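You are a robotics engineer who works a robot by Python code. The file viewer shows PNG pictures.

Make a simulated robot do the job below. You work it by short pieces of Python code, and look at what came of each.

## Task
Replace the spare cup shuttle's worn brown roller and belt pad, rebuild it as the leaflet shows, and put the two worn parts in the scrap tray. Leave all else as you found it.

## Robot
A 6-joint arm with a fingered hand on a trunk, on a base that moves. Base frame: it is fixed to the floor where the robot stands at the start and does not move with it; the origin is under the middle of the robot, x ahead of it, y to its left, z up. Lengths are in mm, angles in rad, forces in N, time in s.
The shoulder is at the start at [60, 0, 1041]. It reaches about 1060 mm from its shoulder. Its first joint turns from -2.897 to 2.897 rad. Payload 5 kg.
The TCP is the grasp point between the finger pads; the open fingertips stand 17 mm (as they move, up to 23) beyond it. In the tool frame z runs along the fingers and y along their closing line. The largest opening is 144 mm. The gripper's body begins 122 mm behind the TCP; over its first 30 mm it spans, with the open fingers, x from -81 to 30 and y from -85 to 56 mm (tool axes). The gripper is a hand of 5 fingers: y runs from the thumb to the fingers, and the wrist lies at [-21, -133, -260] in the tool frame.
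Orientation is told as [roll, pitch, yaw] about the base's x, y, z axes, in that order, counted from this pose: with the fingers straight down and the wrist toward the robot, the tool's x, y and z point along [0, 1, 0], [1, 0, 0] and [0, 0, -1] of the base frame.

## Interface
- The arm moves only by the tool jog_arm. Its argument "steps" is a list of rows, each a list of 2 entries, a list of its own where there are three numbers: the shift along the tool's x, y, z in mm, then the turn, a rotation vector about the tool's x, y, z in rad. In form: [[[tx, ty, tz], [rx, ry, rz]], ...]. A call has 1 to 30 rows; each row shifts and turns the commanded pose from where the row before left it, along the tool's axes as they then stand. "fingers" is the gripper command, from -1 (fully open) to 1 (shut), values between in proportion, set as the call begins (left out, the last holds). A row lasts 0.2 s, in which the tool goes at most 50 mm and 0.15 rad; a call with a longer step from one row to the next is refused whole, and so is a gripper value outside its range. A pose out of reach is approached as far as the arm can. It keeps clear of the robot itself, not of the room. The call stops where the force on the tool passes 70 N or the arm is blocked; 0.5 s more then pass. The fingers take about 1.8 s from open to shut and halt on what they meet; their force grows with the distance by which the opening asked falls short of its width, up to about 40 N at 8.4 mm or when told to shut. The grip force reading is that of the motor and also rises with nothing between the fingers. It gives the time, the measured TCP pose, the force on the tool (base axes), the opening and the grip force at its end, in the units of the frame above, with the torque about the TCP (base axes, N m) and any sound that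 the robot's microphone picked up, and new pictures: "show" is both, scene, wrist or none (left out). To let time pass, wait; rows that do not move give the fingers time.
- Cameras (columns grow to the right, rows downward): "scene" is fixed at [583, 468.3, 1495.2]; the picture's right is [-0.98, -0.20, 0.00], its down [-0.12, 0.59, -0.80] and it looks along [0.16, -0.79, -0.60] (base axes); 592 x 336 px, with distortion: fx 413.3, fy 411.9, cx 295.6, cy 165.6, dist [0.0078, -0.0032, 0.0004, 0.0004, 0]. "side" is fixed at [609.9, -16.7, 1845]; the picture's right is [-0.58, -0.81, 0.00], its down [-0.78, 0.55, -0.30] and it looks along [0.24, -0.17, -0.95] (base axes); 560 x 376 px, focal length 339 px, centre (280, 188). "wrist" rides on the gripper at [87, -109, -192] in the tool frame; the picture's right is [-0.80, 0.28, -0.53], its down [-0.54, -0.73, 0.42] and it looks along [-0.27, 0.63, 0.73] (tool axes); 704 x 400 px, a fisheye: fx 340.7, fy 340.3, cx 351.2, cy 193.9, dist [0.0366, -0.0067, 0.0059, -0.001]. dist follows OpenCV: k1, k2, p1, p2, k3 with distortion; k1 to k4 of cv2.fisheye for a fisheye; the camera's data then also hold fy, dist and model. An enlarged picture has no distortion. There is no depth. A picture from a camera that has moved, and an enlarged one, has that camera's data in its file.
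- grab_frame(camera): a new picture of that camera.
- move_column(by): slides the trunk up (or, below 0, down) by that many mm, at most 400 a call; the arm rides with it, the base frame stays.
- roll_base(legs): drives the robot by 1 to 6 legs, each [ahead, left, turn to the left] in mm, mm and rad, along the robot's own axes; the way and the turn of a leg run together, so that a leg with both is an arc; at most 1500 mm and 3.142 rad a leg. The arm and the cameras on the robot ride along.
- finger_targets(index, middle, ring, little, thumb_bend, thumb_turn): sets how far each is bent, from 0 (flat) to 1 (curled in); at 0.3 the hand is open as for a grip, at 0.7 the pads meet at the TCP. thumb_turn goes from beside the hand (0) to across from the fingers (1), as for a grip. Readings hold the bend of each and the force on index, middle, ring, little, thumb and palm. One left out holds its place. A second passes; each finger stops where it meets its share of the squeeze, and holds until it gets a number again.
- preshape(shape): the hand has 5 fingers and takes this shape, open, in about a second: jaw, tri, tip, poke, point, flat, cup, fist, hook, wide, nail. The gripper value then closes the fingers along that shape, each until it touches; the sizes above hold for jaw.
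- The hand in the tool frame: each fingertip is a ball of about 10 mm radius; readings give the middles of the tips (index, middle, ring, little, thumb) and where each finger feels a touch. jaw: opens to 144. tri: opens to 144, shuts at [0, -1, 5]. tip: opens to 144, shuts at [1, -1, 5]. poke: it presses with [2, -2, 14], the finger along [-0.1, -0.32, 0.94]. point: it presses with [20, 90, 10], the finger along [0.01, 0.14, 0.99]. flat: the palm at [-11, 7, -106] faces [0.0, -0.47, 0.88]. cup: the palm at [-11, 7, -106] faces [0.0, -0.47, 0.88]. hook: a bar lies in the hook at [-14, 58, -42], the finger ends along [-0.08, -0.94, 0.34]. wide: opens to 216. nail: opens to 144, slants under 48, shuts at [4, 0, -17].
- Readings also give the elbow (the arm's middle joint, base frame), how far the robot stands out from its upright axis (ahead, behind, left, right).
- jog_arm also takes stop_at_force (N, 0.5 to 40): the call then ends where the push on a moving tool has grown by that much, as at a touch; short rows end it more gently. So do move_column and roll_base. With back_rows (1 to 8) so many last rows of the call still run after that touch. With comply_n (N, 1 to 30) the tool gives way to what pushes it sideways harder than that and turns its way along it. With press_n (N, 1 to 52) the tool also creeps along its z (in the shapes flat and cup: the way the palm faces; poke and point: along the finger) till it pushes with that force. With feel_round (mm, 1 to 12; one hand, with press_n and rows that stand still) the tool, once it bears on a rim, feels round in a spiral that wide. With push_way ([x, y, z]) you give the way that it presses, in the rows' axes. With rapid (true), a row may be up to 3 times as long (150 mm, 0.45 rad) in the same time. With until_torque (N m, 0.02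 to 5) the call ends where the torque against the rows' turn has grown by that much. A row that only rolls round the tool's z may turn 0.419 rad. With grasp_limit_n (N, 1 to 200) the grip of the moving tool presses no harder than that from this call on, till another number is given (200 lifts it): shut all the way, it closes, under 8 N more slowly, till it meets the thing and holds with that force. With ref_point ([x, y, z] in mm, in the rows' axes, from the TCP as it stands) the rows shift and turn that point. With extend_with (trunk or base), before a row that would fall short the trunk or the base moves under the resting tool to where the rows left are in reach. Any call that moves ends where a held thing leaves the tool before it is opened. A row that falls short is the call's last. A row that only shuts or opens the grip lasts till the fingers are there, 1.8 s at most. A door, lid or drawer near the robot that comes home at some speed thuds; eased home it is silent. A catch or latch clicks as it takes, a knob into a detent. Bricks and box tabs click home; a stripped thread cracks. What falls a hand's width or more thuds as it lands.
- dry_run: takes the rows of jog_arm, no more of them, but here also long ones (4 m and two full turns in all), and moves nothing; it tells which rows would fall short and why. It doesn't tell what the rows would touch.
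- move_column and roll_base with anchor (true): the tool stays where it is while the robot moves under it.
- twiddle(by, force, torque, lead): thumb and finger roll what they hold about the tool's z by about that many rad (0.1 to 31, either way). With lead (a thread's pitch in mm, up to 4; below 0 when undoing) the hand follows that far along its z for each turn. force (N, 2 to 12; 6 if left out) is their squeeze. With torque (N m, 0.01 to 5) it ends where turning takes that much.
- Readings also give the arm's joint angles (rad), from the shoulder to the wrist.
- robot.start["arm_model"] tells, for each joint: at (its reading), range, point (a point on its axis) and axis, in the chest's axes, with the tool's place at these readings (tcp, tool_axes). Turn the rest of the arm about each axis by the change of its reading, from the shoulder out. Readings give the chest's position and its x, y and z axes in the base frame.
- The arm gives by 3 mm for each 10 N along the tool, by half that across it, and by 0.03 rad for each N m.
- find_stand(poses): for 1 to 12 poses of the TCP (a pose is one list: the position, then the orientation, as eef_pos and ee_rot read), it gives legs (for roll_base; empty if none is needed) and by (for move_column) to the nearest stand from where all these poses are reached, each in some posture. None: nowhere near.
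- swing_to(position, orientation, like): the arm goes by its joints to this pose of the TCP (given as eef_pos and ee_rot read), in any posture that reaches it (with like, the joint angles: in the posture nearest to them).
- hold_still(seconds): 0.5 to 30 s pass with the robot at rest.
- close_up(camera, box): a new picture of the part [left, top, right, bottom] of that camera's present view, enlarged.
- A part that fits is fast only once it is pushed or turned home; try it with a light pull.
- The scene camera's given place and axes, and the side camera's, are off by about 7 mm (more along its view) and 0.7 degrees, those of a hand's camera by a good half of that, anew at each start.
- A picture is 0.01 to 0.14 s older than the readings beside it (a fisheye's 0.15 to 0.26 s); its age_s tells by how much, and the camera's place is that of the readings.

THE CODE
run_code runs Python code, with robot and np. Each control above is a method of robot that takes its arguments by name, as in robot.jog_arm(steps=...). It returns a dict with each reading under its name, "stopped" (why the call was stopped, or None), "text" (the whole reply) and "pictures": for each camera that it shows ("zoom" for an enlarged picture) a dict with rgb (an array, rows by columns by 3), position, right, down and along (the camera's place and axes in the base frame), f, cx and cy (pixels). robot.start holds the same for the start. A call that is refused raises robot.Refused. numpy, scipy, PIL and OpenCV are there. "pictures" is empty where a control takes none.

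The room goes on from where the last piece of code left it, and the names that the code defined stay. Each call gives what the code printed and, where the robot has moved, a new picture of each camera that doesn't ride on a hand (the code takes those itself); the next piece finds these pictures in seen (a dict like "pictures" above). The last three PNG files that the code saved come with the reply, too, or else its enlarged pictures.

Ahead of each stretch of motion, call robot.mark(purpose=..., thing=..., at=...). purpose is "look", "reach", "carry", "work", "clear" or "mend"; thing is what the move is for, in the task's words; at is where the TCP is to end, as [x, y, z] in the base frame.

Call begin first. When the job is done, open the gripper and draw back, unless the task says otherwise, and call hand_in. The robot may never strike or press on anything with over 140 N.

Request:
begin()

```text
The code runs in /workdir/runs/start0.
time_s: 0.0
eef_pos: [398.2, -221.0, 1084.7]
ee_rot: [-0.001, 0.001, -0.001]
force: [-0.1, 0.1, -0.9]
ft_torque: [0.02, -0.01, 0.0]
gripper_width: 143.7
grip_force: 0.0
shape: jaw
bend: [0.3, 0.3, 0.3, 0.3, 0.3, 0.97]
finger forces: [0.0, 0.0, 0.0, 0.0, 0.1, 0.0]
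fingertips: [[8.6, 81.1, 5.3], [-15.7, 82.5, 5.6], [-38.7, 82.6, -0.5], [-61.0, 80.7, -25.7], [0.2, -83.2, 3.5]]
joint angles: [0.867, -0.375, 0.0, 2.135, 0.248, 1.185, -1.412]
elbow: [-0.5, 70.4, 1382.9]
trunk travel left (down, up): [-450.0, 140.0]
robot x, y, heading: [1.1, -2.7, -0.0]
stands out: [506.0, 319.0, 319.0, 319.0]
chest position: [-0.5, -0.2, 1040.3]
chest axes: [[1.0, 0.0, -0.0001], [0.0, 1.0, 0.0], [0.0001, 0.0, 1.0]]
at 0 s; pictures: scene, side
```

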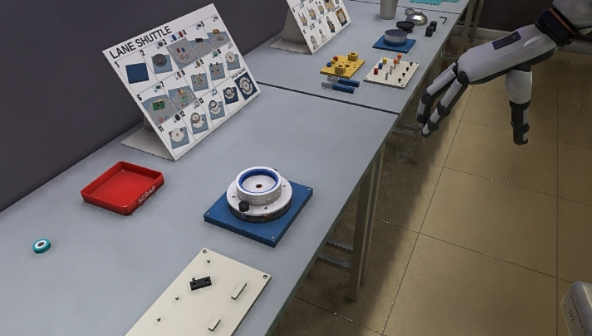

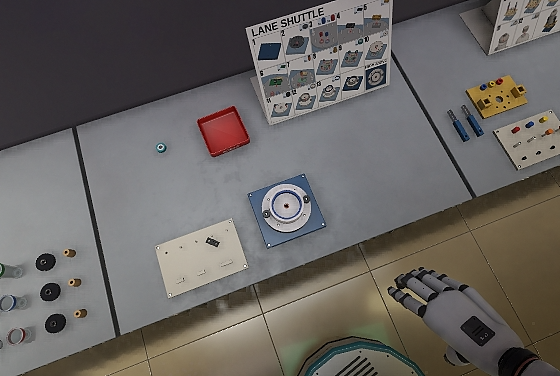

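```python
print(robot.start.keys())
for k,v in robot.start.items():
    if k not in('pictures',): print(k, v)
from PIL import Image
def save(p,name,s=1):
    im=Image.fromarray(np.asarray(p['rgb']).astype(np.uint8))
    if s!=1: im=im.resize((int(im.width*s),int(im.height*s)),Image.LANCZOS)
    im.save(name)
r=robot.close_up(camera='scene',box=[95,0,270,165]); print(r['text']); z1=r['pictures']['zoom']; print(z1['rgb'].shape, {k:v for k,v in z1.items() if k!='rgb'})
save(z1,'a.png')
r=robot.close_up(camera='side',box=[240,0,400,130]); save(r['pictures']['zoom'],'b.png')
r=robot.close_up(camera='scene',box=[195,155,320,255]); save(r['pictures']['zoom'],'c.png')
```

```text
dict_keys(['stopped', 'text', 'time_s', 'eef_pos', 'ee_rot', 'force', 'ft_torque', 'gripper_width', 'grip_force', 'shape', 'bend', 'finger forces', 'fingertips', 'joint angles', 'elbow', 'trunk travel left (down, up)', 'robot x, y, heading', 'stands out', 'chest position', 'chest axes', 'pictures', 'arm_model'])
stopped None
text time_s: 0.0
eef_pos: [398.2, -221.0, 1084.7]
ee_rot: [-0.001, 0.001, -0.001]
force: [-0.1, 0.1, -0.9]
ft_torque: [0.02, -0.01, 0.0]
gripper_width: 143.7
grip_force: 0.0
shape: jaw
bend: [0.3, 0.3, 0.3, 0.3, 0.3, 0.97]
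finger forces: [0.0, 0.0, 0.0, 0.0, 0.1, 0.0]
fingertips: [[8.6, 81.1, 5.3], [-15.7, 82.5, 5.6], [-38.7, 82.6, -0.5], [-61.0, 80.7, -25.7], [0.2, -83.2, 3.5]]
joint angles: [0.867, -0.375, 0.0, 2.135, 0.248, 1.185, -1.412]
elbow: [-0.5, 70.4, 1382.9]
trunk travel left (down, up): [-450.0, 140.0]
robot x, y, heading: [1.1, -2.7, -0.0]
stands out: [506.0, 319.0, 319.0, 319.0]
chest position: [-0.5, -0.2, 1040.3]
chest axes: [[1.0, 0.0, -0.0001], [0.0, 1.0, 0.0], [0.0001, 0.0, 1.0]]
time_s 0.0
eef_pos [398.2, -221.0, 1084.7]
ee_rot [-0.001, 0.001, -0.001]
force [-0.1, 0.1, -0.9]
ft_torque [0.02, -0.01, 0.0]
gripper_width 143.7
grip_force 0.0
shape jaw
bend [0.3, 0.3, 0.3, 0.3, 0.3, 0.97]
finger forces [0.0, 0.0, 0.0, 0.0, 0.1, 0.0]
fingertips [[8.6, 81.1, 5.3], [-15.7, 82.5, 5.6], [-38.7, 82.6, -0.5], [-61.0, 80.7, -25.7], [0.2, -83.2, 3.5]]
joint angles [0.867, -0.375, 0.0, 2.135, 0.248, 1.185, -1.412]
elbow [-0.5, 70.4, 1382.9]
trunk travel left (down, up) [-450.0, 140.0]
robot x, y, heading [1.1, -2.7, -0.0]
stands out [506.0, 319.0, 319.0, 319.0]
chest position [-0.5, -0.2, 1040.3]
chest axes [[1.0, 0.0, -0.0001], [0.0, 1.0, 0.0], [0.0001, 0.0, 1.0]]
arm_model {'at': [0.8676, -0.37507, 0.0, 2.13541, 0.24853, 1.18455, -1.41145], 'range': [[-2.86234, 2.86234], [-1.46608, 2.05949], [0.0, 0.0], [0.03491, 2.56563], [-2.86234, 2.86234], [-2.86234, 2.86234], [-3.00197, 3.00197]], 'point': [[59.9, 0.0, -171.4], [59.9, 0.0, 0.2], [34.8, 29.6, 99.0], [-0.4, 71.0, 343.7], [87.8, -32.9, 357.4], [265.0, -241.9, 304.9], [307.1, -241.9, 249.0]], 'axis': [[0.0001, 0.0, -1.0], [0.7628, 0.6466, 0.0001], [0.0, 0.0, 0.0], [0.7628, 0.6466, 0.0001], [0.6351, -0.7491, -0.1883], [0.9838, 0.1374, 0.1151], [0.6018, 0.0, -0.7986]], 'slides': [False, False, False, False, False, False, False], 'tcp':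 [398.3, -220.7, 44.7], 'tool_axes': [[0.0, 1.0, 0.0], [1.0, 0.0, 0.0], [0.0, 0.0, -1.0]]}
2.02 times; it has an f, cx and cy of its own
(335, 592, 3) {'position': array([ 583. ,  468.3, 1495.2]), 'right': array([-0.9802, -0.1979,  0.    ]), 'down': array([-0.1183,  0.5858, -0.8018]), 'along': array([ 0.1587, -0.7859, -0.5976]), 'f': 835.9, 'cx': 524.4, 'cy': 335.7, 'age_s': 0.02}
at 0 s; pictures: a.png, b.png, c.png
```

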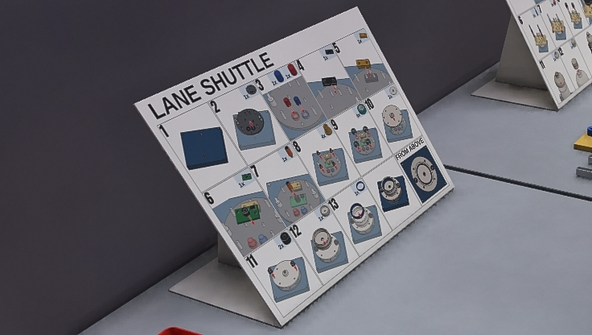

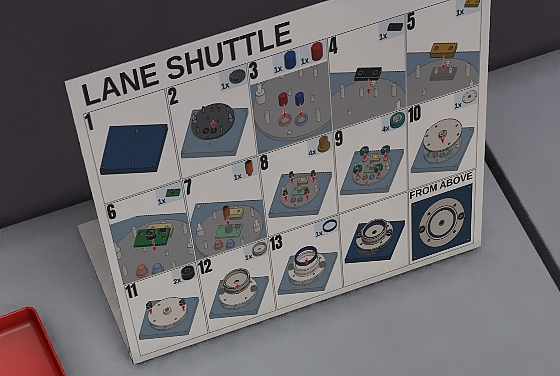

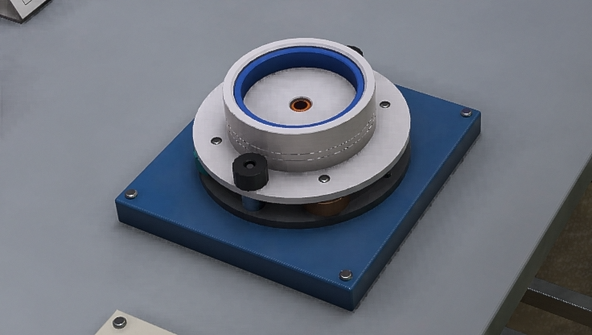

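```python
def cu(cam,box,name=None,s=1):
    r=robot.close_up(camera=cam,box=box); p=r['pictures']['zoom']
    if name: save(p,name,s)
    return p
cu('side',[255,25,345,85],'a.png',2)
cu('side',[310,10,400,70],'b.png',2)
cu('side',[260,62,350,122],'c.png',2)
```

```text
at 0 s; pictures: a.png, b.png, c.png
```

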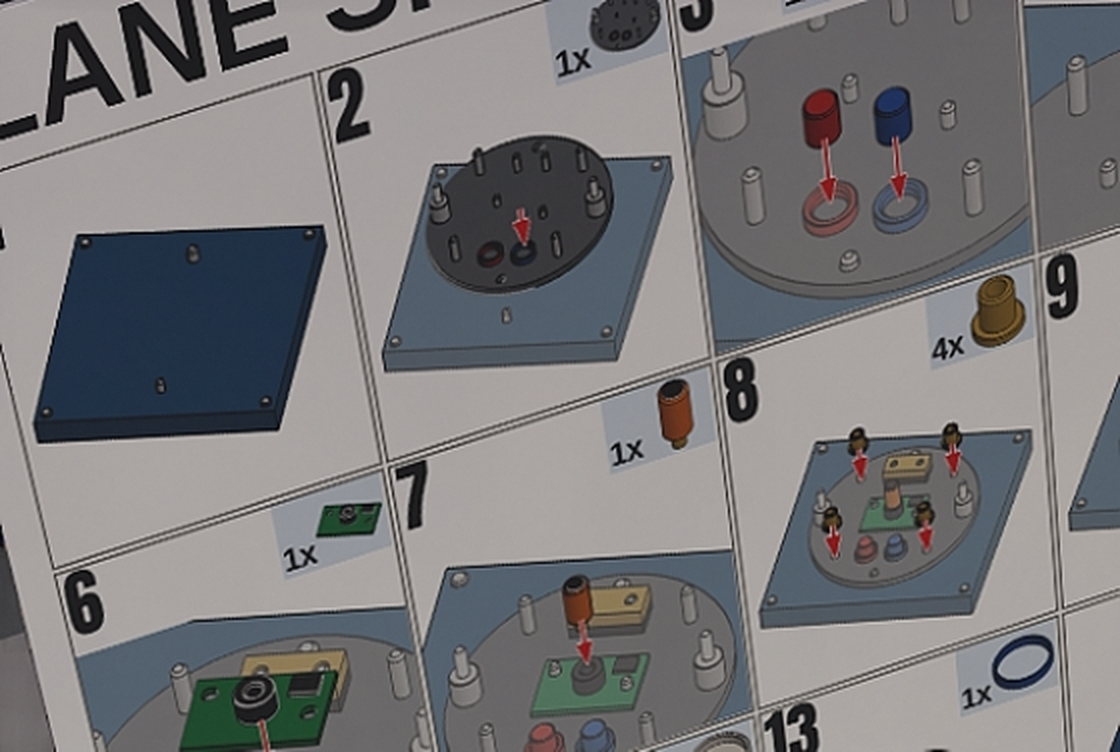

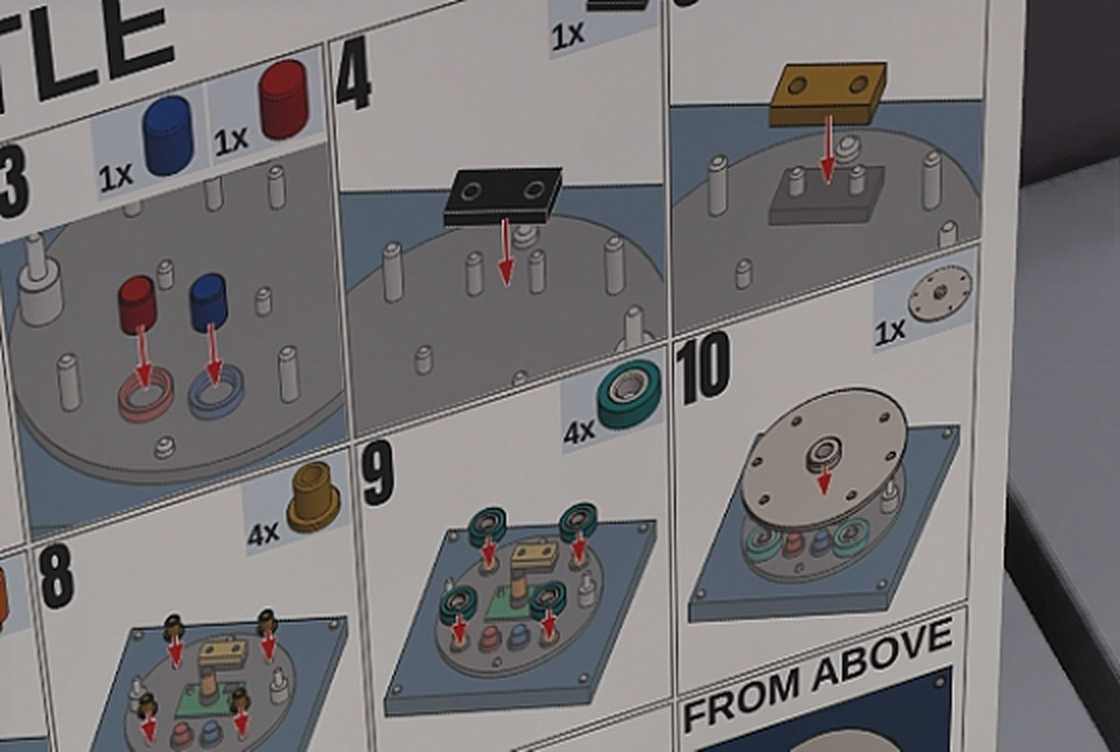

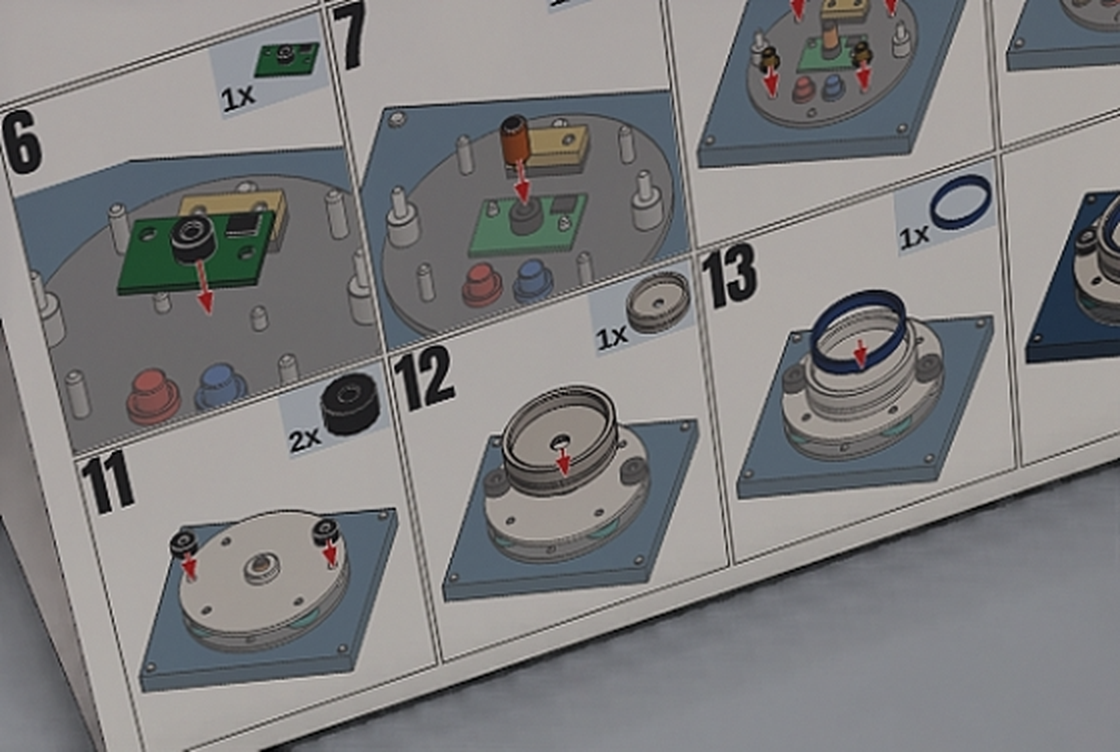

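```python
cu('side',[243,168,333,252],'a.png',2)
cu('side',[150,212,255,302],'b.png',2)
cu('scene',[115,240,280,336],'c.png',2)
```

```text
at 0 s; pictures: a.png, b.png, c.png
```

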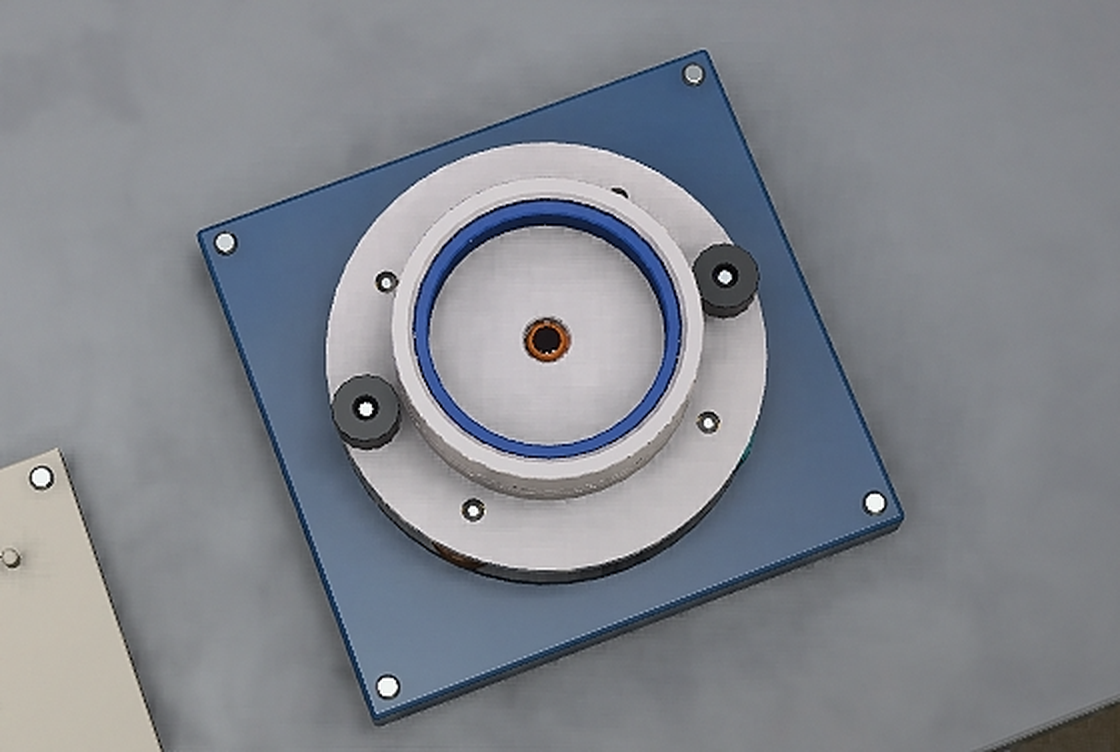

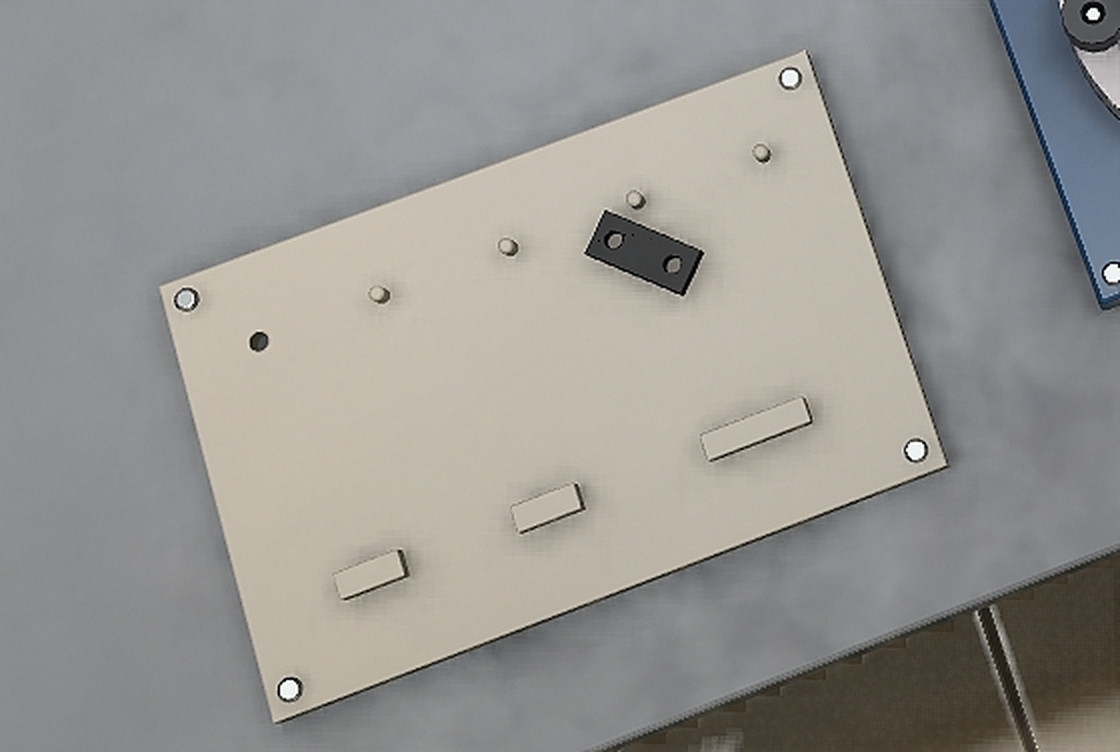

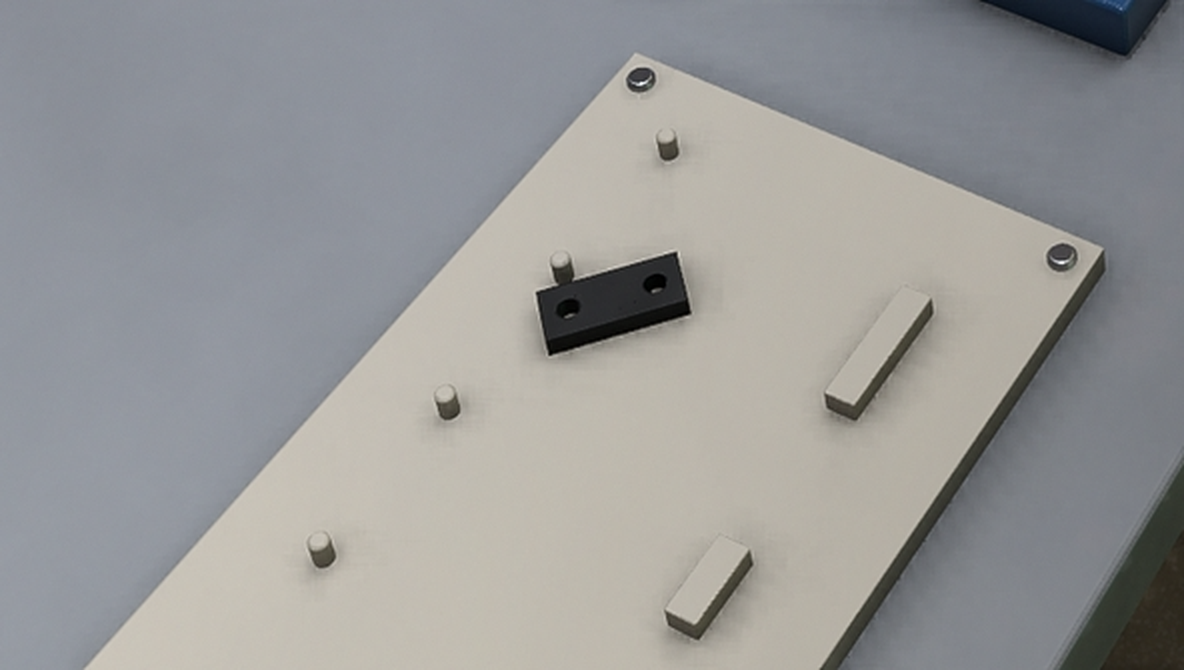

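```python
cu('scene',[215,160,305,230],'a.png',2)
cu('scene',[15,225,75,265],'b.png',2)
cu('side',[335,55,395,105],'c.png',2)
```

```text
at 0 s; pictures: a.png, b.png, c.png
```

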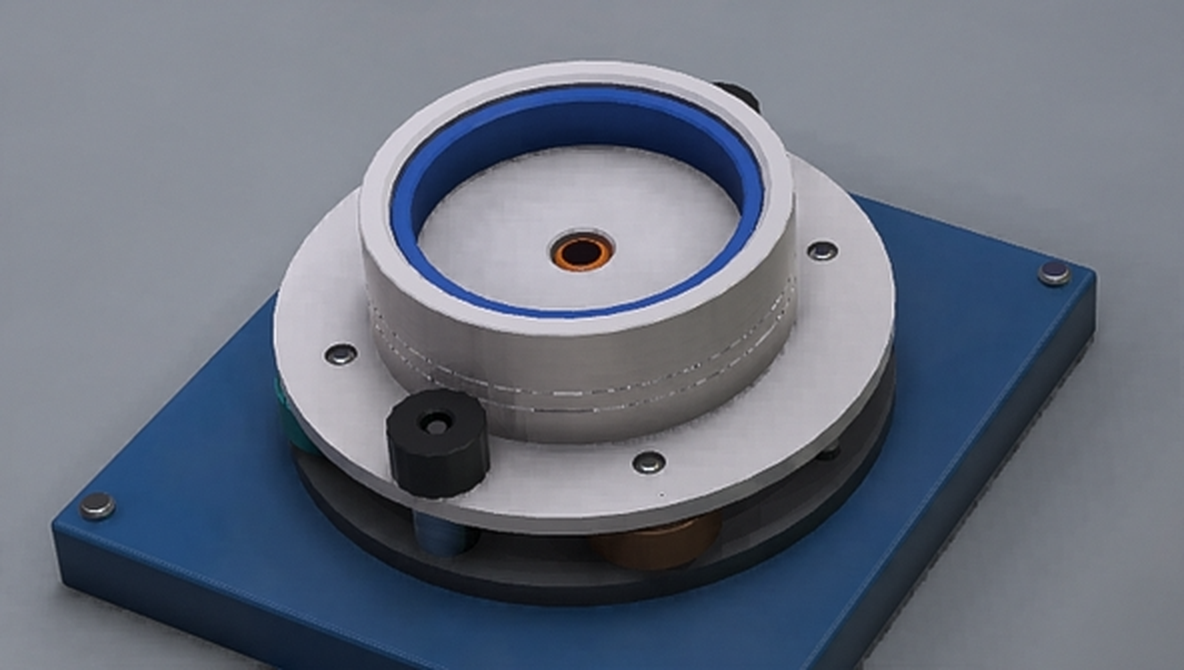

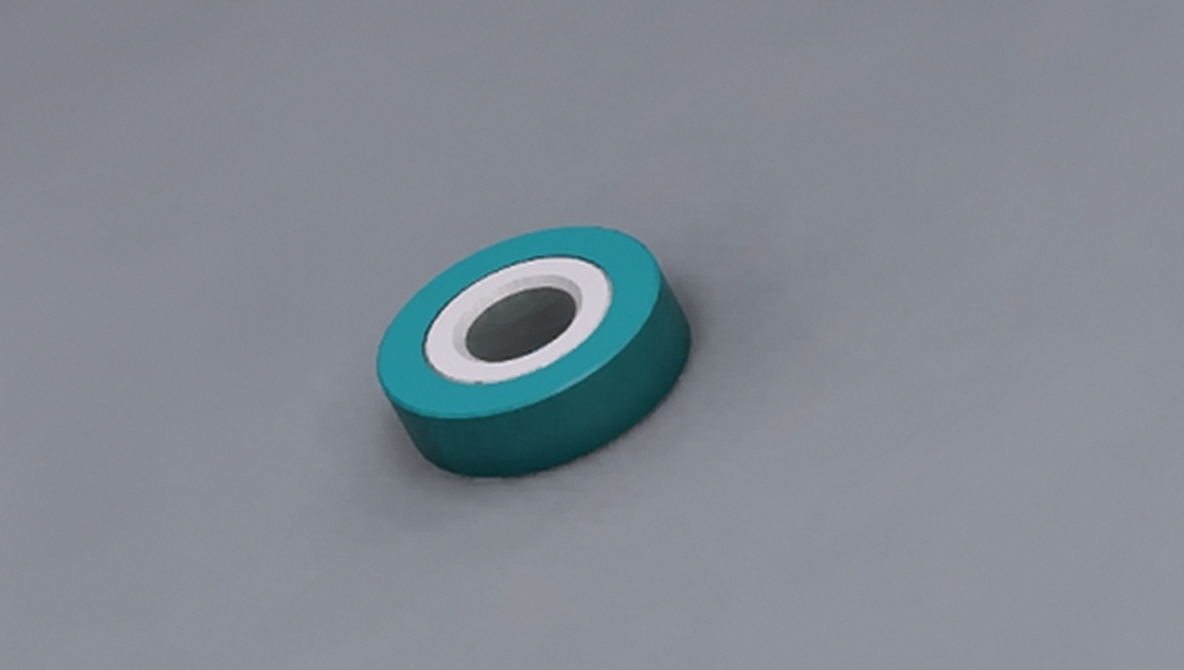

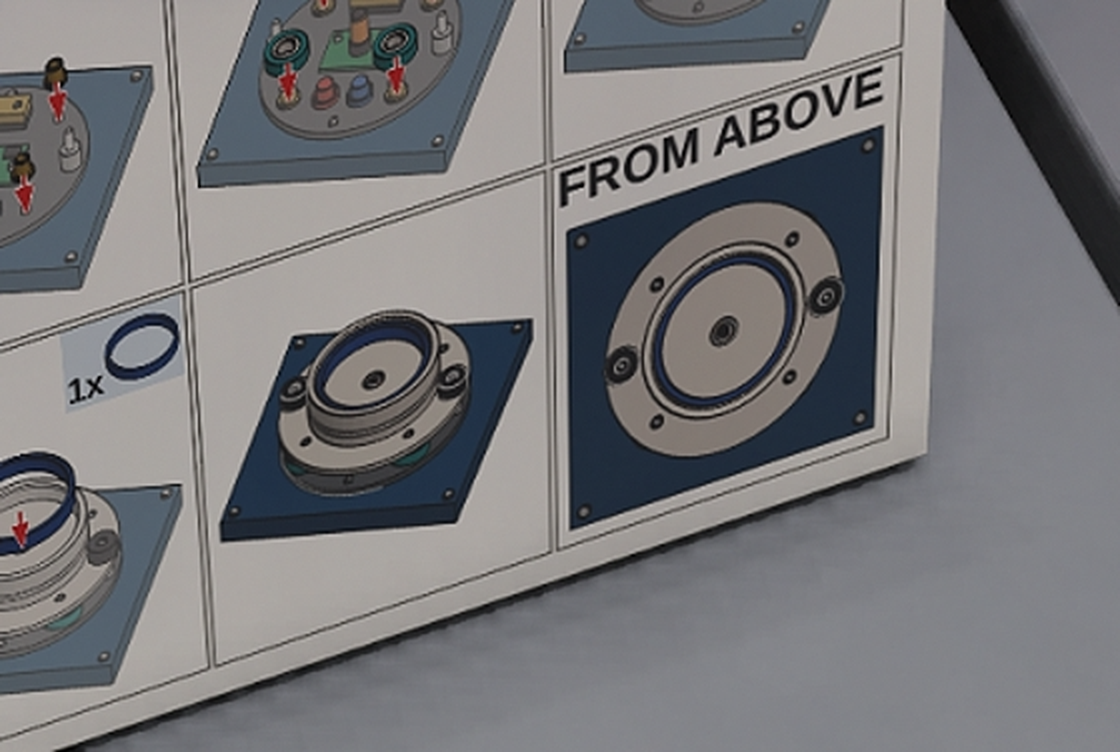

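```python
import cv2, pickle
np.set_printoptions(precision=1,suppress=True,linewidth=160)
def ray(p,u,v,s=1):
    u=(u+0.5)/s-0.5; v=(v+0.5)/s-0.5
    d=p['right']*(u-p['cx'])/p['f']+p['down']*(v-p['cy'])/p['f']+p['along']
    return np.array(p['position'],float), d/np.linalg.norm(d)
def tri(*rays):
    A=np.zeros((3,3));b=np.zeros(3)
    for o,d in rays:
        M=np.eye(3)-np.outer(d,d);A+=M;b+=M@o
    x=np.linalg.solve(A,b)
    e=[np.linalg.norm((np.eye(3)-np.outer(d,d))@(x-o)) for o,d in rays]
    return x,np.round(e,1)
def onz(r,z):
    o,d=r; return o+d*(z-o[2])/d[2]
S1=cu('side',[243,168,333,252]); S2=cu('side',[150,212,255,302]); C2=cu('scene',[115,240,280,336]); C1=cu('scene',[215,160,305,230]); C0=cu('scene',[195,155,320,255])
for n,a,b in [('nutL',(366,408),(436,421)),('screw far-left',(225,242),(97,503)),('screw near-right',(875,502),(1053,271)),('sensor',(546,340),(583,253)),('pin nearL',(473,510),(649,461)),('pin nearR',(708,422),(822,250)),('pin farL',(386,282),(341,353))]:
    print(n,*tri(ray(S1,*a,2),ray(C1,*b,2)))
print('screw near-left',*tri(ray(S1,387,686,2),ray(C0,346,274)))
for n,a,b in [('bscrew',(790,77),(640,77)),('bscrew2',(915,450),(1062,255)),('peg1',(761,152),(667,136)),('peg2',(634,199),(561,258)),('peg3',(506,245),(446,392)),('peg4',(378,293),(320,540)),('padh1',(614,240),(568,307)),('padh2',(673,264),(655,283)),('rail',(806,397),(911,285)),('rail',(700,433),(825,394))]:
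    print(n,*tri(ray(S2,*a,2),ray(C2,*b,2)))
cu('side',[140,100,260,170],'a.png',2)
cu('scene',[20,145,180,265],'b.png',2)
cu('side',[370,255,530,376],'c.png',2)
```

```text
nutL [ 802.3 -106.8  947.8] [1.4 1.4]
screw far-left [ 880.4 -104.7  912.2] [1.2 1.2]
screw near-right [ 693.  -222.7  911.5] [1. 1.]
sensor [ 787.  -163.4  949.6] [0.8 0.8]
pin nearL [ 760.  -116.5  935.7] [1.3 1.3]
pin nearR [ 740.1 -190.9  935.9] [0.9 0.9]
pin farL [ 833.8 -135.9  936.2] [1.1 1.1]
screw near-left [734.8 -66.2 910.9] [1.3 1.3]
bscrew [854.  -15.2 900.8] [1.7 1.7]
bscrew2 [727.   18.8 899.8] [1.9 1.9]
peg1 [837.1   6.6 905.7] [1.8 1.8]
peg2 [848.4  49.6 906.4] [2. 2.]
peg3 [860.   92.2 906.3] [2. 2.]
peg4 [871.2 134.9 906. ] [2.3 2.3]
padh1 [841.2  62.4 905.2] [2.2 2.2]
padh2 [823.2  50.7 904.3] [2.1 2.1]
rail [761.   38.3 903.8] [1.6 1.6]
rail [771.7  72.7 903.3] [1.9 1.9]
at 0 s; pictures: a.png, b.png, c.png
```

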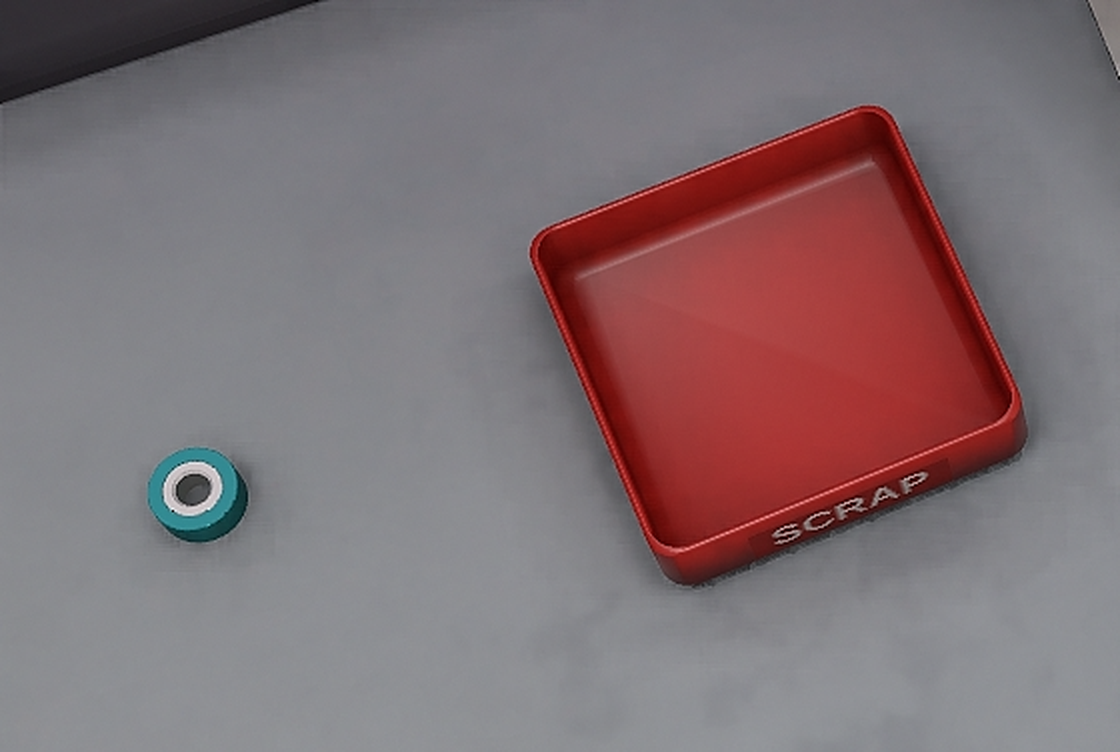

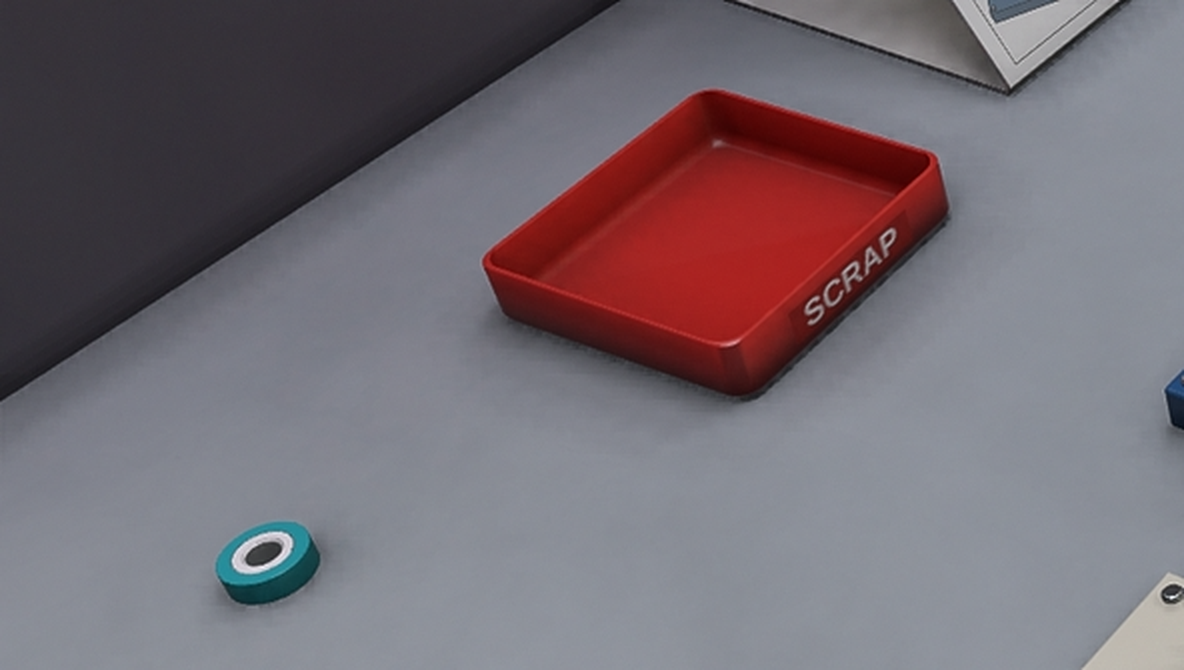

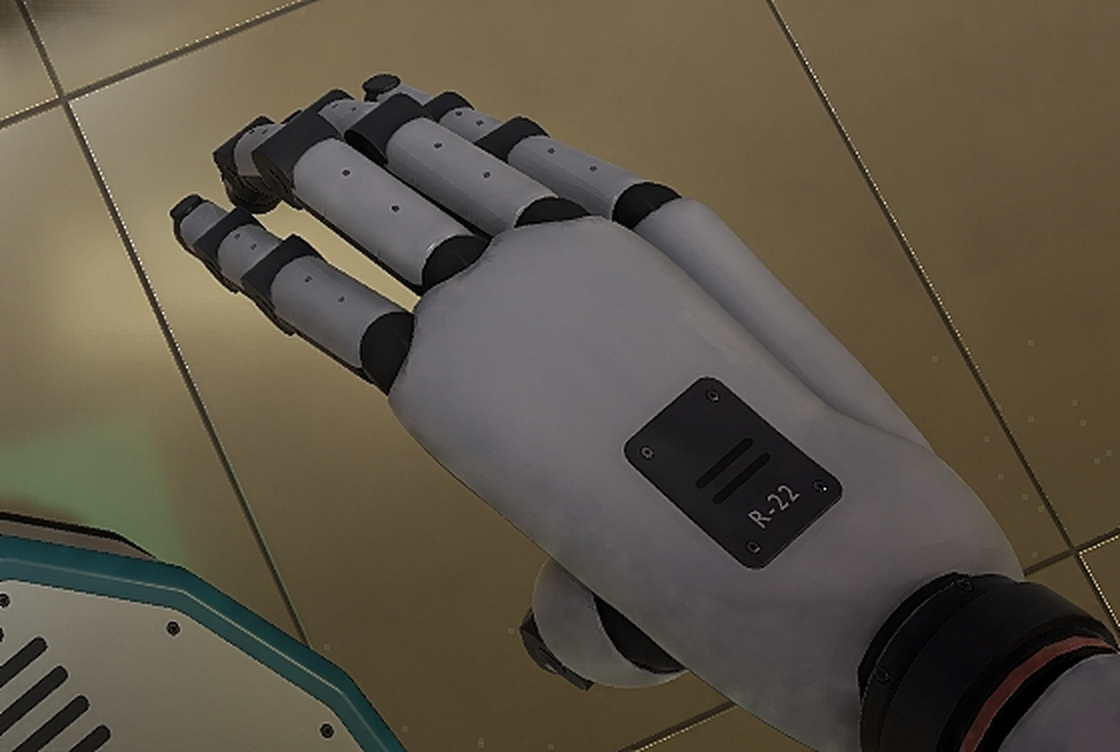

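```python
S3=cu('side',[140,100,260,170]); C3=cu('scene',[20,145,180,265])
for n,a,b in [('roller',(193,489),(263,552)),('tray nl',(668,553),(733,347)),('tray fr',(878,107),(706,90)),('tray fl',(533,245),(484,262)),('tray nr',(1020,410),(937,155))]:
    print(n,*tri(ray(S3,*a,2),ray(C3,*b,2)))
sd=robot.start['pictures']['side']; print({k:v for k,v in sd.items() if k!='rgb'})
for uv in [(120,334),(472,198),(77,127),(392,55),(270,124),(389,85)]:
    print(uv,onz(ray(sd,*uv),892))
w=robot.grab_frame(camera='wrist')['pictures']['wrist']; print({k:v for k,v in w.items() if k!='rgb'})
save(w,'a.png',2)
save(sd,'b.png',2)
```

```text
roller [1165.8   31.7  903. ] [1.2 1.2]
tray nl [1050.   -80.9  917.9] [0.8 0.8]
tray fr [1142.7 -222.   921.6] [0.1 0.1]
tray fl [1165.9 -102.4  921.7] [0.8 0.8]
tray nr [1024.9 -198.5  922.4] [1. 1.]
{'position': array([ 609.9,  -16.7, 1845. ]), 'right': array([-0.6, -0.8,  0. ]), 'down': array([-0.8,  0.6, -0.3]), 'along': array([ 0.2, -0.2, -1. ]), 'f': 339.4, 'cx': 280.0, 'cy': 188.0, 'age_s': 0.024}
(120, 334) [770.1 378.6 892. ]
(472, 198) [ 503.  -627.6  892. ]
(77, 127) [1381.8  210.4  892. ]
(392, 55) [1015.2 -766.2  892. ]
(270, 124) [1041.4 -285.6  892. ]
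(389, 85) [ 932.7 -681.4  892. ]
{'position': array([ 289., -134., 1278.]), 'right': array([ 0.3, -0.8,  0.5]), 'down': array([-0.7, -0.5, -0.4]), 'along': array([ 0.6, -0.3, -0.7]), 'f': 340.7, 'cx': 351.2, 'cy': 193.9, 'fy': 340.3, 'dist': array([ 0., -0.,  0., -0.]), 'model': 'fisheye', 'age_s': 0.185}
at 0 s; pictures: a.png, b.png
```

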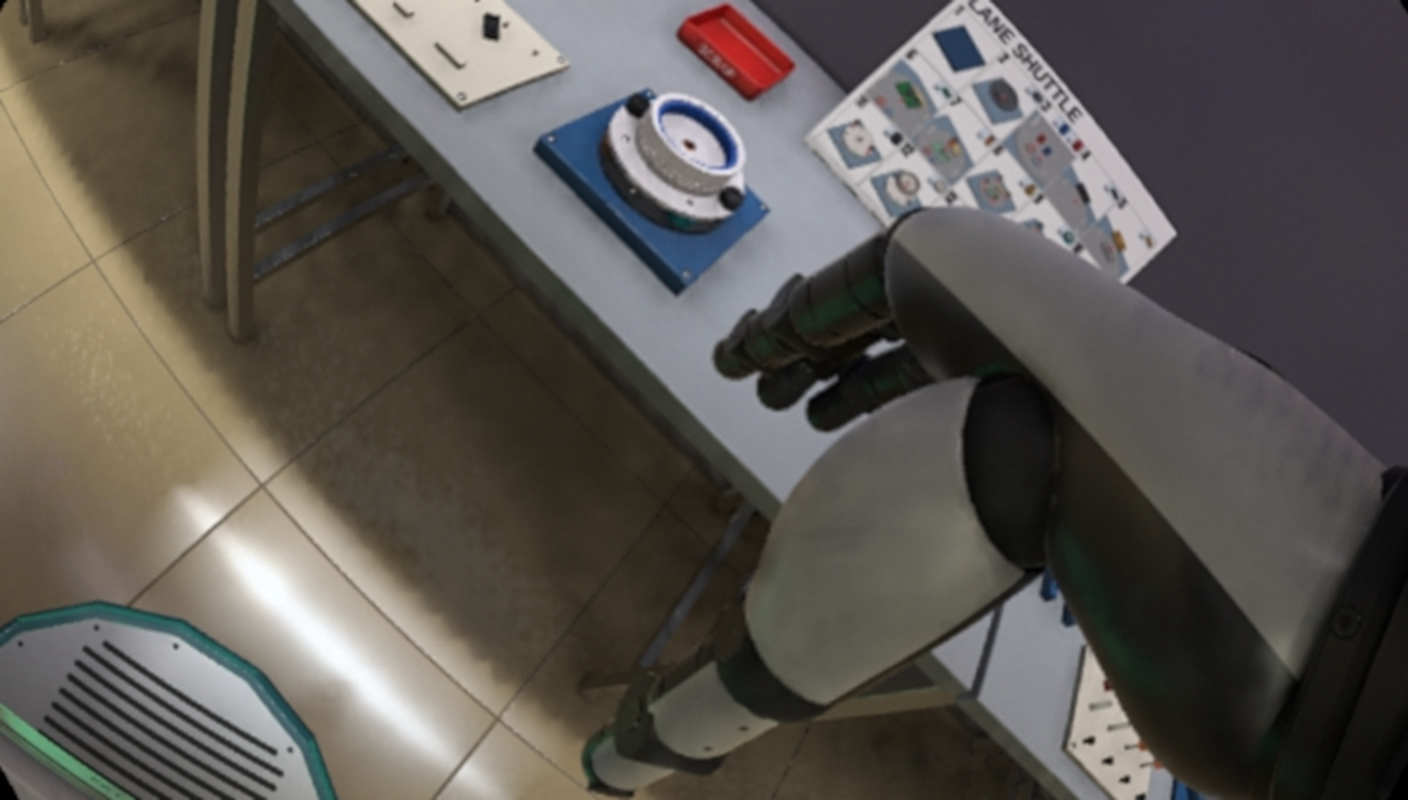

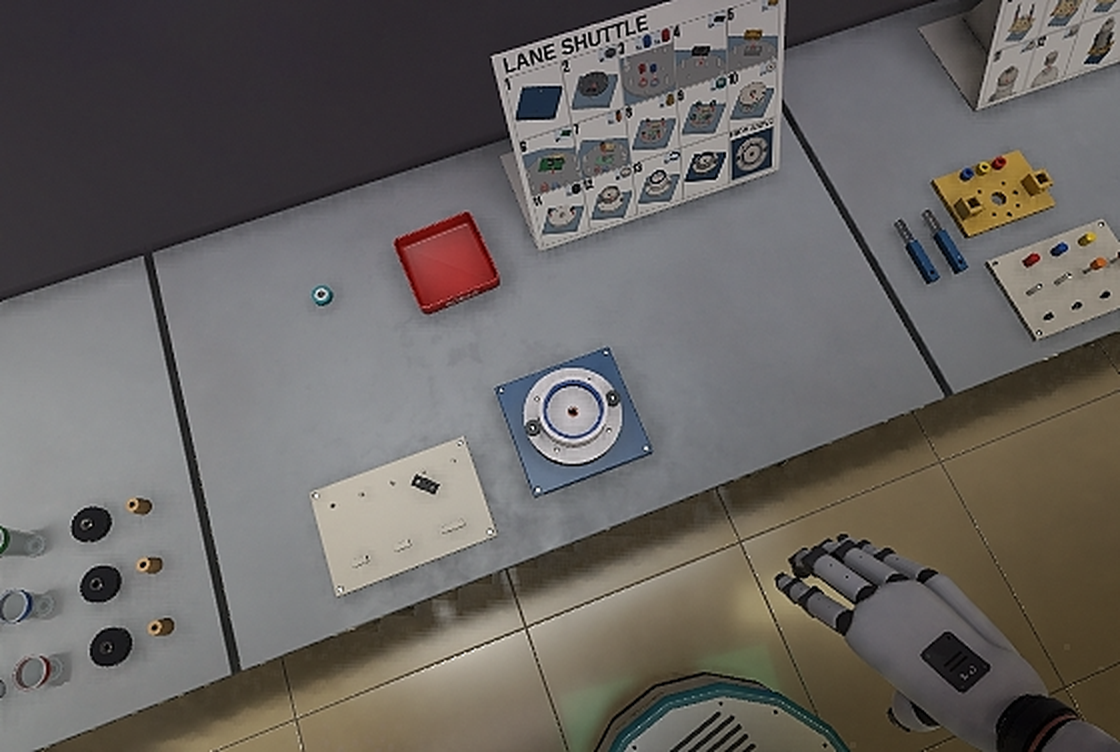

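```python
from scipy.spatial.transform import Rotation as Rot
from scipy.optimize import least_squares
np.set_printoptions(precision=2,suppress=True,linewidth=170)
R0=np.array([[0,1,0],[1,0,0],[0,0,-1.]]).T
def Rm(rpy): return Rot.from_euler('xyz',rpy).as_matrix()@R0
def rpy_of(R): return Rot.from_matrix(R@R0.T).as_euler('xyz')
AM=robot.start['arm_model']
def fk(q):
    R=np.eye(3);t=np.zeros(3)
    for i in range(7):
        a=np.array(AM['axis'][i]);
        if np.linalg.norm(a)<.5: continue
        Ri=Rot.from_rotvec(a/np.linalg.norm(a)*(q[i]-AM['at'][i])).as_matrix();p=np.array(AM['point'][i])
        t=t+R@(p-Ri@p);R=R@Ri
    return R@np.array(AM['tcp'])+t, R@np.array(AM['tool_axes']).T
def ik(pos,R,chest,head=0,q0=None):
    H=Rot.from_euler('z',head).as_matrix()
    p=H.T@(np.array(pos)-chest);Rr=H.T@R
    q0=np.array(AM['at'] if q0 is None else q0)
    def f(x):
        q=np.insert(x,2,0);a,b=fk(q)
        return np.r_[(a-p)/200,Rot.from_matrix(b@Rr.T).as_rotvec()]
    s=least_squares(f,np.delete(q0,2))
    return np.insert(s.x,2,0),np.linalg.norm(s.fun)*200
ya=-0.26
poses=[[787,-163,950,0,0,ya],[1166,32,910,0,0,0],[1085,-150,930,0,0,ya],[832,56,910,0,0,-1.0],[670,-480,915,0,0,ya],[826,-174,930,0,0,ya]]
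print(robot.find_stand(poses=poses)['text'])
for ch in [(250,0),(270,-40),(280,0)]:
    print(ch)
    for p in poses+[[832,56,910,0,0,0.58],[787,-163,950,0,0,ya+1],[787,-163,950,0,0,ya-1]]:
        print(p,*ik(p[:3],Rm(p[3:]),np.array([*ch,1040.])))
print(AM['range'])
```

```text
legs: [[375.0, 75.0, 0.0]]
by: 0.0
(250, 0)
[787, -163, 950, 0, 0, -0.26] [ 0.41 -0.09  0.    2.23  0.14  0.44 -0.46] 8.361228727118359e-13
[1166, 32, 910, 0, 0, 0] [-0.01  0.96  0.    0.8  -0.24  0.85 -0.2 ] 2.634095441388087e-13
[1085, -150, 930, 0, 0, -0.26] [ 0.21  0.69  0.    1.22 -0.23  0.68 -0.09] 3.8995968834938116e-13
[832, 56, 910, 0, 0, -1.0] [-0.35  0.19  0.    2.01 -1.11  1.12  1.53] 1.7036385323846184e-09
[670, -480, 915, 0, 0, -0.26] [ 1.12  0.33  0.    1.81  0.56  0.82 -1.61] 1.2326746898661566e-10
[826, -174, 930, 0, 0, -0.26] [ 0.4   0.04  0.    2.13  0.16  0.39 -0.45] 1.7623721778866236e-11
[832, 56, 910, 0, 0, 0.58] [ 0.08  0.1   0.    2.12  0.66  0.62 -1.46] 6.292363630876788e-10
[787, -163, 950, 0, 0, 0.74] [ 0.6   0.18  0.    1.92  0.42  1.2  -2.07] 1.4998533814772741e-13
[787, -163, 950, 0, 0, -1.26] [ 0.1   0.03  0.    2.1  -1.07  1.05  1.35] 1.3879378822963777e-07
(270, -40)
[787, -163, 950, 0, 0, -0.26] [ 0.33 -0.19  0.    2.32  0.    0.43 -0.26] 2.9793259062629073e-09
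[1166, 32, 910, 0, 0, 0] [-0.07  0.88  0.    0.94 -0.27  0.78 -0.09] 1.9473308166167524e-09
[1085, -150, 930, 0, 0, -0.26] [ 0.15  0.61  0.    1.35 -0.29  0.63  0.03] 4.786505191888376e-13
[832, 56, 910, 0, 0, -1.0] [-0.45  0.18  0.    2.02  2.68 -1.18 -0.92] 2.8196931012406117e-07
[670, -480, 915, 0, 0, -0.26] [ 1.12  0.22  0.    1.96  0.61  0.79 -1.64] 4.908462184413203e-12
[826, -174, 930, 0, 0, -0.26] [ 0.32 -0.04  0.    2.23  0.03  0.36 -0.25] 1.3714084537857743e-09
[832, 56, 910, 0, 0, 0.58] [-0.01  0.04  0.    2.19  0.66  0.54 -1.35] 1.376987496526597e-07
[787, -163, 950, 0, 0, 0.74] [ 0.55  0.08  0.    2.04  0.46  1.15 -2.03] 7.36718063469249e-07
[787, -163, 950, 0, 0, -1.26] [ 0.01 -0.03  0.    2.16 -1.08  1.11  1.4 ] 2.6147877411401935e-07
(280, 0)
[787, -163, 950, 0, 0, -0.26] [ 0.45 -0.17  0.    2.3   0.18  0.45 -0.54] 2.412362735642735e-13
[1166, 32, 910, 0, 0, 0] [-0.02  0.83  0.    1.02 -0.21  0.74 -0.17] 7.021994680360278e-08
[1085, -150, 930, 0, 0, -0.26] [ 0.22  0.6   0.    1.36 -0.21  0.62 -0.09] 6.12091222097198e-07
[832, 56, 910, 0, 0, -1.0] [-0.37  0.12  0.    2.1  -1.11  1.12  1.56] 5.026662042200843e-10
[670, -480, 915, 0, 0, -0.26] [ 1.17  0.3   0.    1.85  0.57  0.85 -1.67] 2.9290568253564773e-10
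[826, -174, 930, 0, 0, -0.26] [ 0.43 -0.03  0.    2.21  0.22  0.38 -0.53] 7.539940945819397e-12
[832, 56, 910, 0, 0, 0.58] [ 0.09  0.02  0.    2.21  0.68  0.61 -1.48] 2.060515537052479e-11
[787, -163, 950, 0, 0, 0.74] [ 0.64  0.11  0.    2.    0.42  1.22 -2.11] 4.873760419574749e-07
[787, -163, 950, 0, 0, -1.26] [ 0.11 -0.05  0.    2.19 -1.07  1.03  1.35] 3.9102704238543225e-13
[[-2.86234, 2.86234], [-1.46608, 2.05949], [0.0, 0.0], [0.03491, 2.56563], [-2.86234, 2.86234], [-2.86234, 2.86234], [-3.00197, 3.00197]]
at 0 s; pictures: scene, side
```

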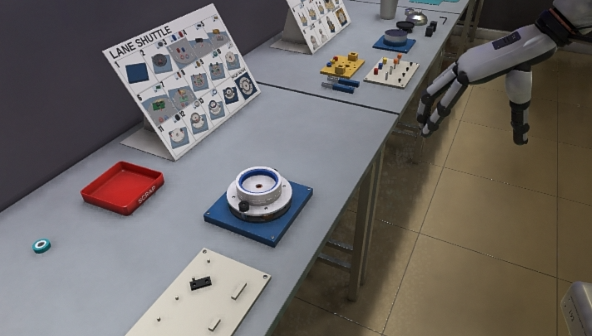

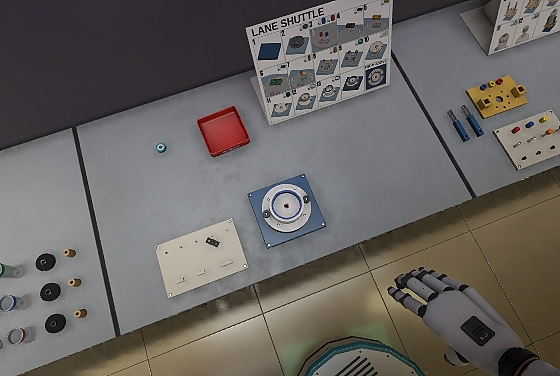

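```python
views=[]   # pictures kept for calibration
def st(r,full=False):
    global last
    last=r
    if full: print(r['text']); return r
    print('t',r['time_s'],'pos',r['eef_pos'],'rot',r['ee_rot'],'F',r['force'],'T',r['ft_torque'],'w',r['gripper_width'],'gf',r['grip_force'],'ff',r['finger forces'],'stop',r['stopped'], r.get('sound',''))
    return r
last=robot.start
W0=cu('wrist',[255,30,395,155]); W0pose=(np.array(last['eef_pos']),Rm(last['ee_rot']))
print({k:v for k,v in W0.items() if k!='rgb'})
save(W0,'a.png',2)
robot.mark(purpose='reach',thing='cup nest of the shuttle',at=[787,-163,950])
st(robot.roll_base(legs=[[255,0,0]]),True)
st(robot.preshape(shape='tri'),True)
```

```text
{'position': array([ 289., -134., 1278.]), 'right': array([ 0.28, -0.8 ,  0.53]), 'down': array([-0.72, -0.54, -0.42]), 'along': array([ 0.63, -0.27, -0.73]), 'f': 1561.7, 'cx': 486.9, 'cy': 856.7, 'age_s': 0.185}
time_s: 1.9
eef_pos: [647.9, -221.4, 1086.1]
ee_rot: [-0.001, 0.001, -0.003]
force: [-2.0, 0.9, 0.8]
ft_torque: [-0.02, -0.02, -0.01]
gripper_width: 144.0
grip_force: 0.1
shape: jaw
bend: [0.3, 0.3, 0.3, 0.3, 0.3, 0.97]
finger forces: [0.1, 0.0, 0.1, 0.0, 0.1, 0.0]
fingertips: [[8.6, 81.1, 5.3], [-15.7, 82.5, 5.6], [-38.7, 82.6, -0.5], [-61.0, 80.7, -25.7], [0.2, -83.2, 3.5]]
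joint angles: [0.867, -0.375, 0.0, 2.135, 0.246, 1.185, -1.41]
elbow: [248.1, 73.9, 1387.6]
trunk travel left (down, up): [-450.0, 140.0]
robot x, y, heading: [250.0, 0.9, 0.002]
stands out: [506.0, 319.0, 319.0, 319.0]
chest position: [250.6, 0.1, 1040.4]
chest axes: [[1.0, -0.0011, 0.0004], [0.0011, 1.0, 0.0], [-0.0004, 0.0, 1.0]]
time_s: 2.8
eef_pos: [648.9, -221.4, 1086.0]
ee_rot: [-0.001, 0.001, -0.003]
force: [-0.3, 0.5, 1.5]
ft_torque: [0.01, 0.0, -0.03]
gripper_width: 142.1
grip_force: 0.0
shape: tri
bend: [0.31, 0.3, 0.94, 0.93, 0.31, 0.97]
finger forces: [0.0, 0.1, 0.1, 0.0, 0.1, 0.1]
fingertips: [[12.0, 81.8, 5.0], [-13.1, 81.4, 6.2], [-36.0, -11.0, -75.2], [-52.3, -13.9, -81.0], [0.2, -83.2, 3.5]]
joint angles: [0.867, -0.377, 0.0, 2.136, 0.248, 1.183, -1.41]
elbow: [250.4, 69.4, 1383.5]
trunk travel left (down, up): [-450.0, 140.0]
robot x, y, heading: [250.2, 0.9, 0.002]
stands out: [506.0, 319.0, 319.0, 319.0]
chest position: [252.1, 0.2, 1040.0]
chest axes: [[1.0, -0.0011, 0.0], [0.0011, 1.0, 0.0], [0.0, 0.0, 1.0]]
at 3 s; pictures: scene, side, a.png
```

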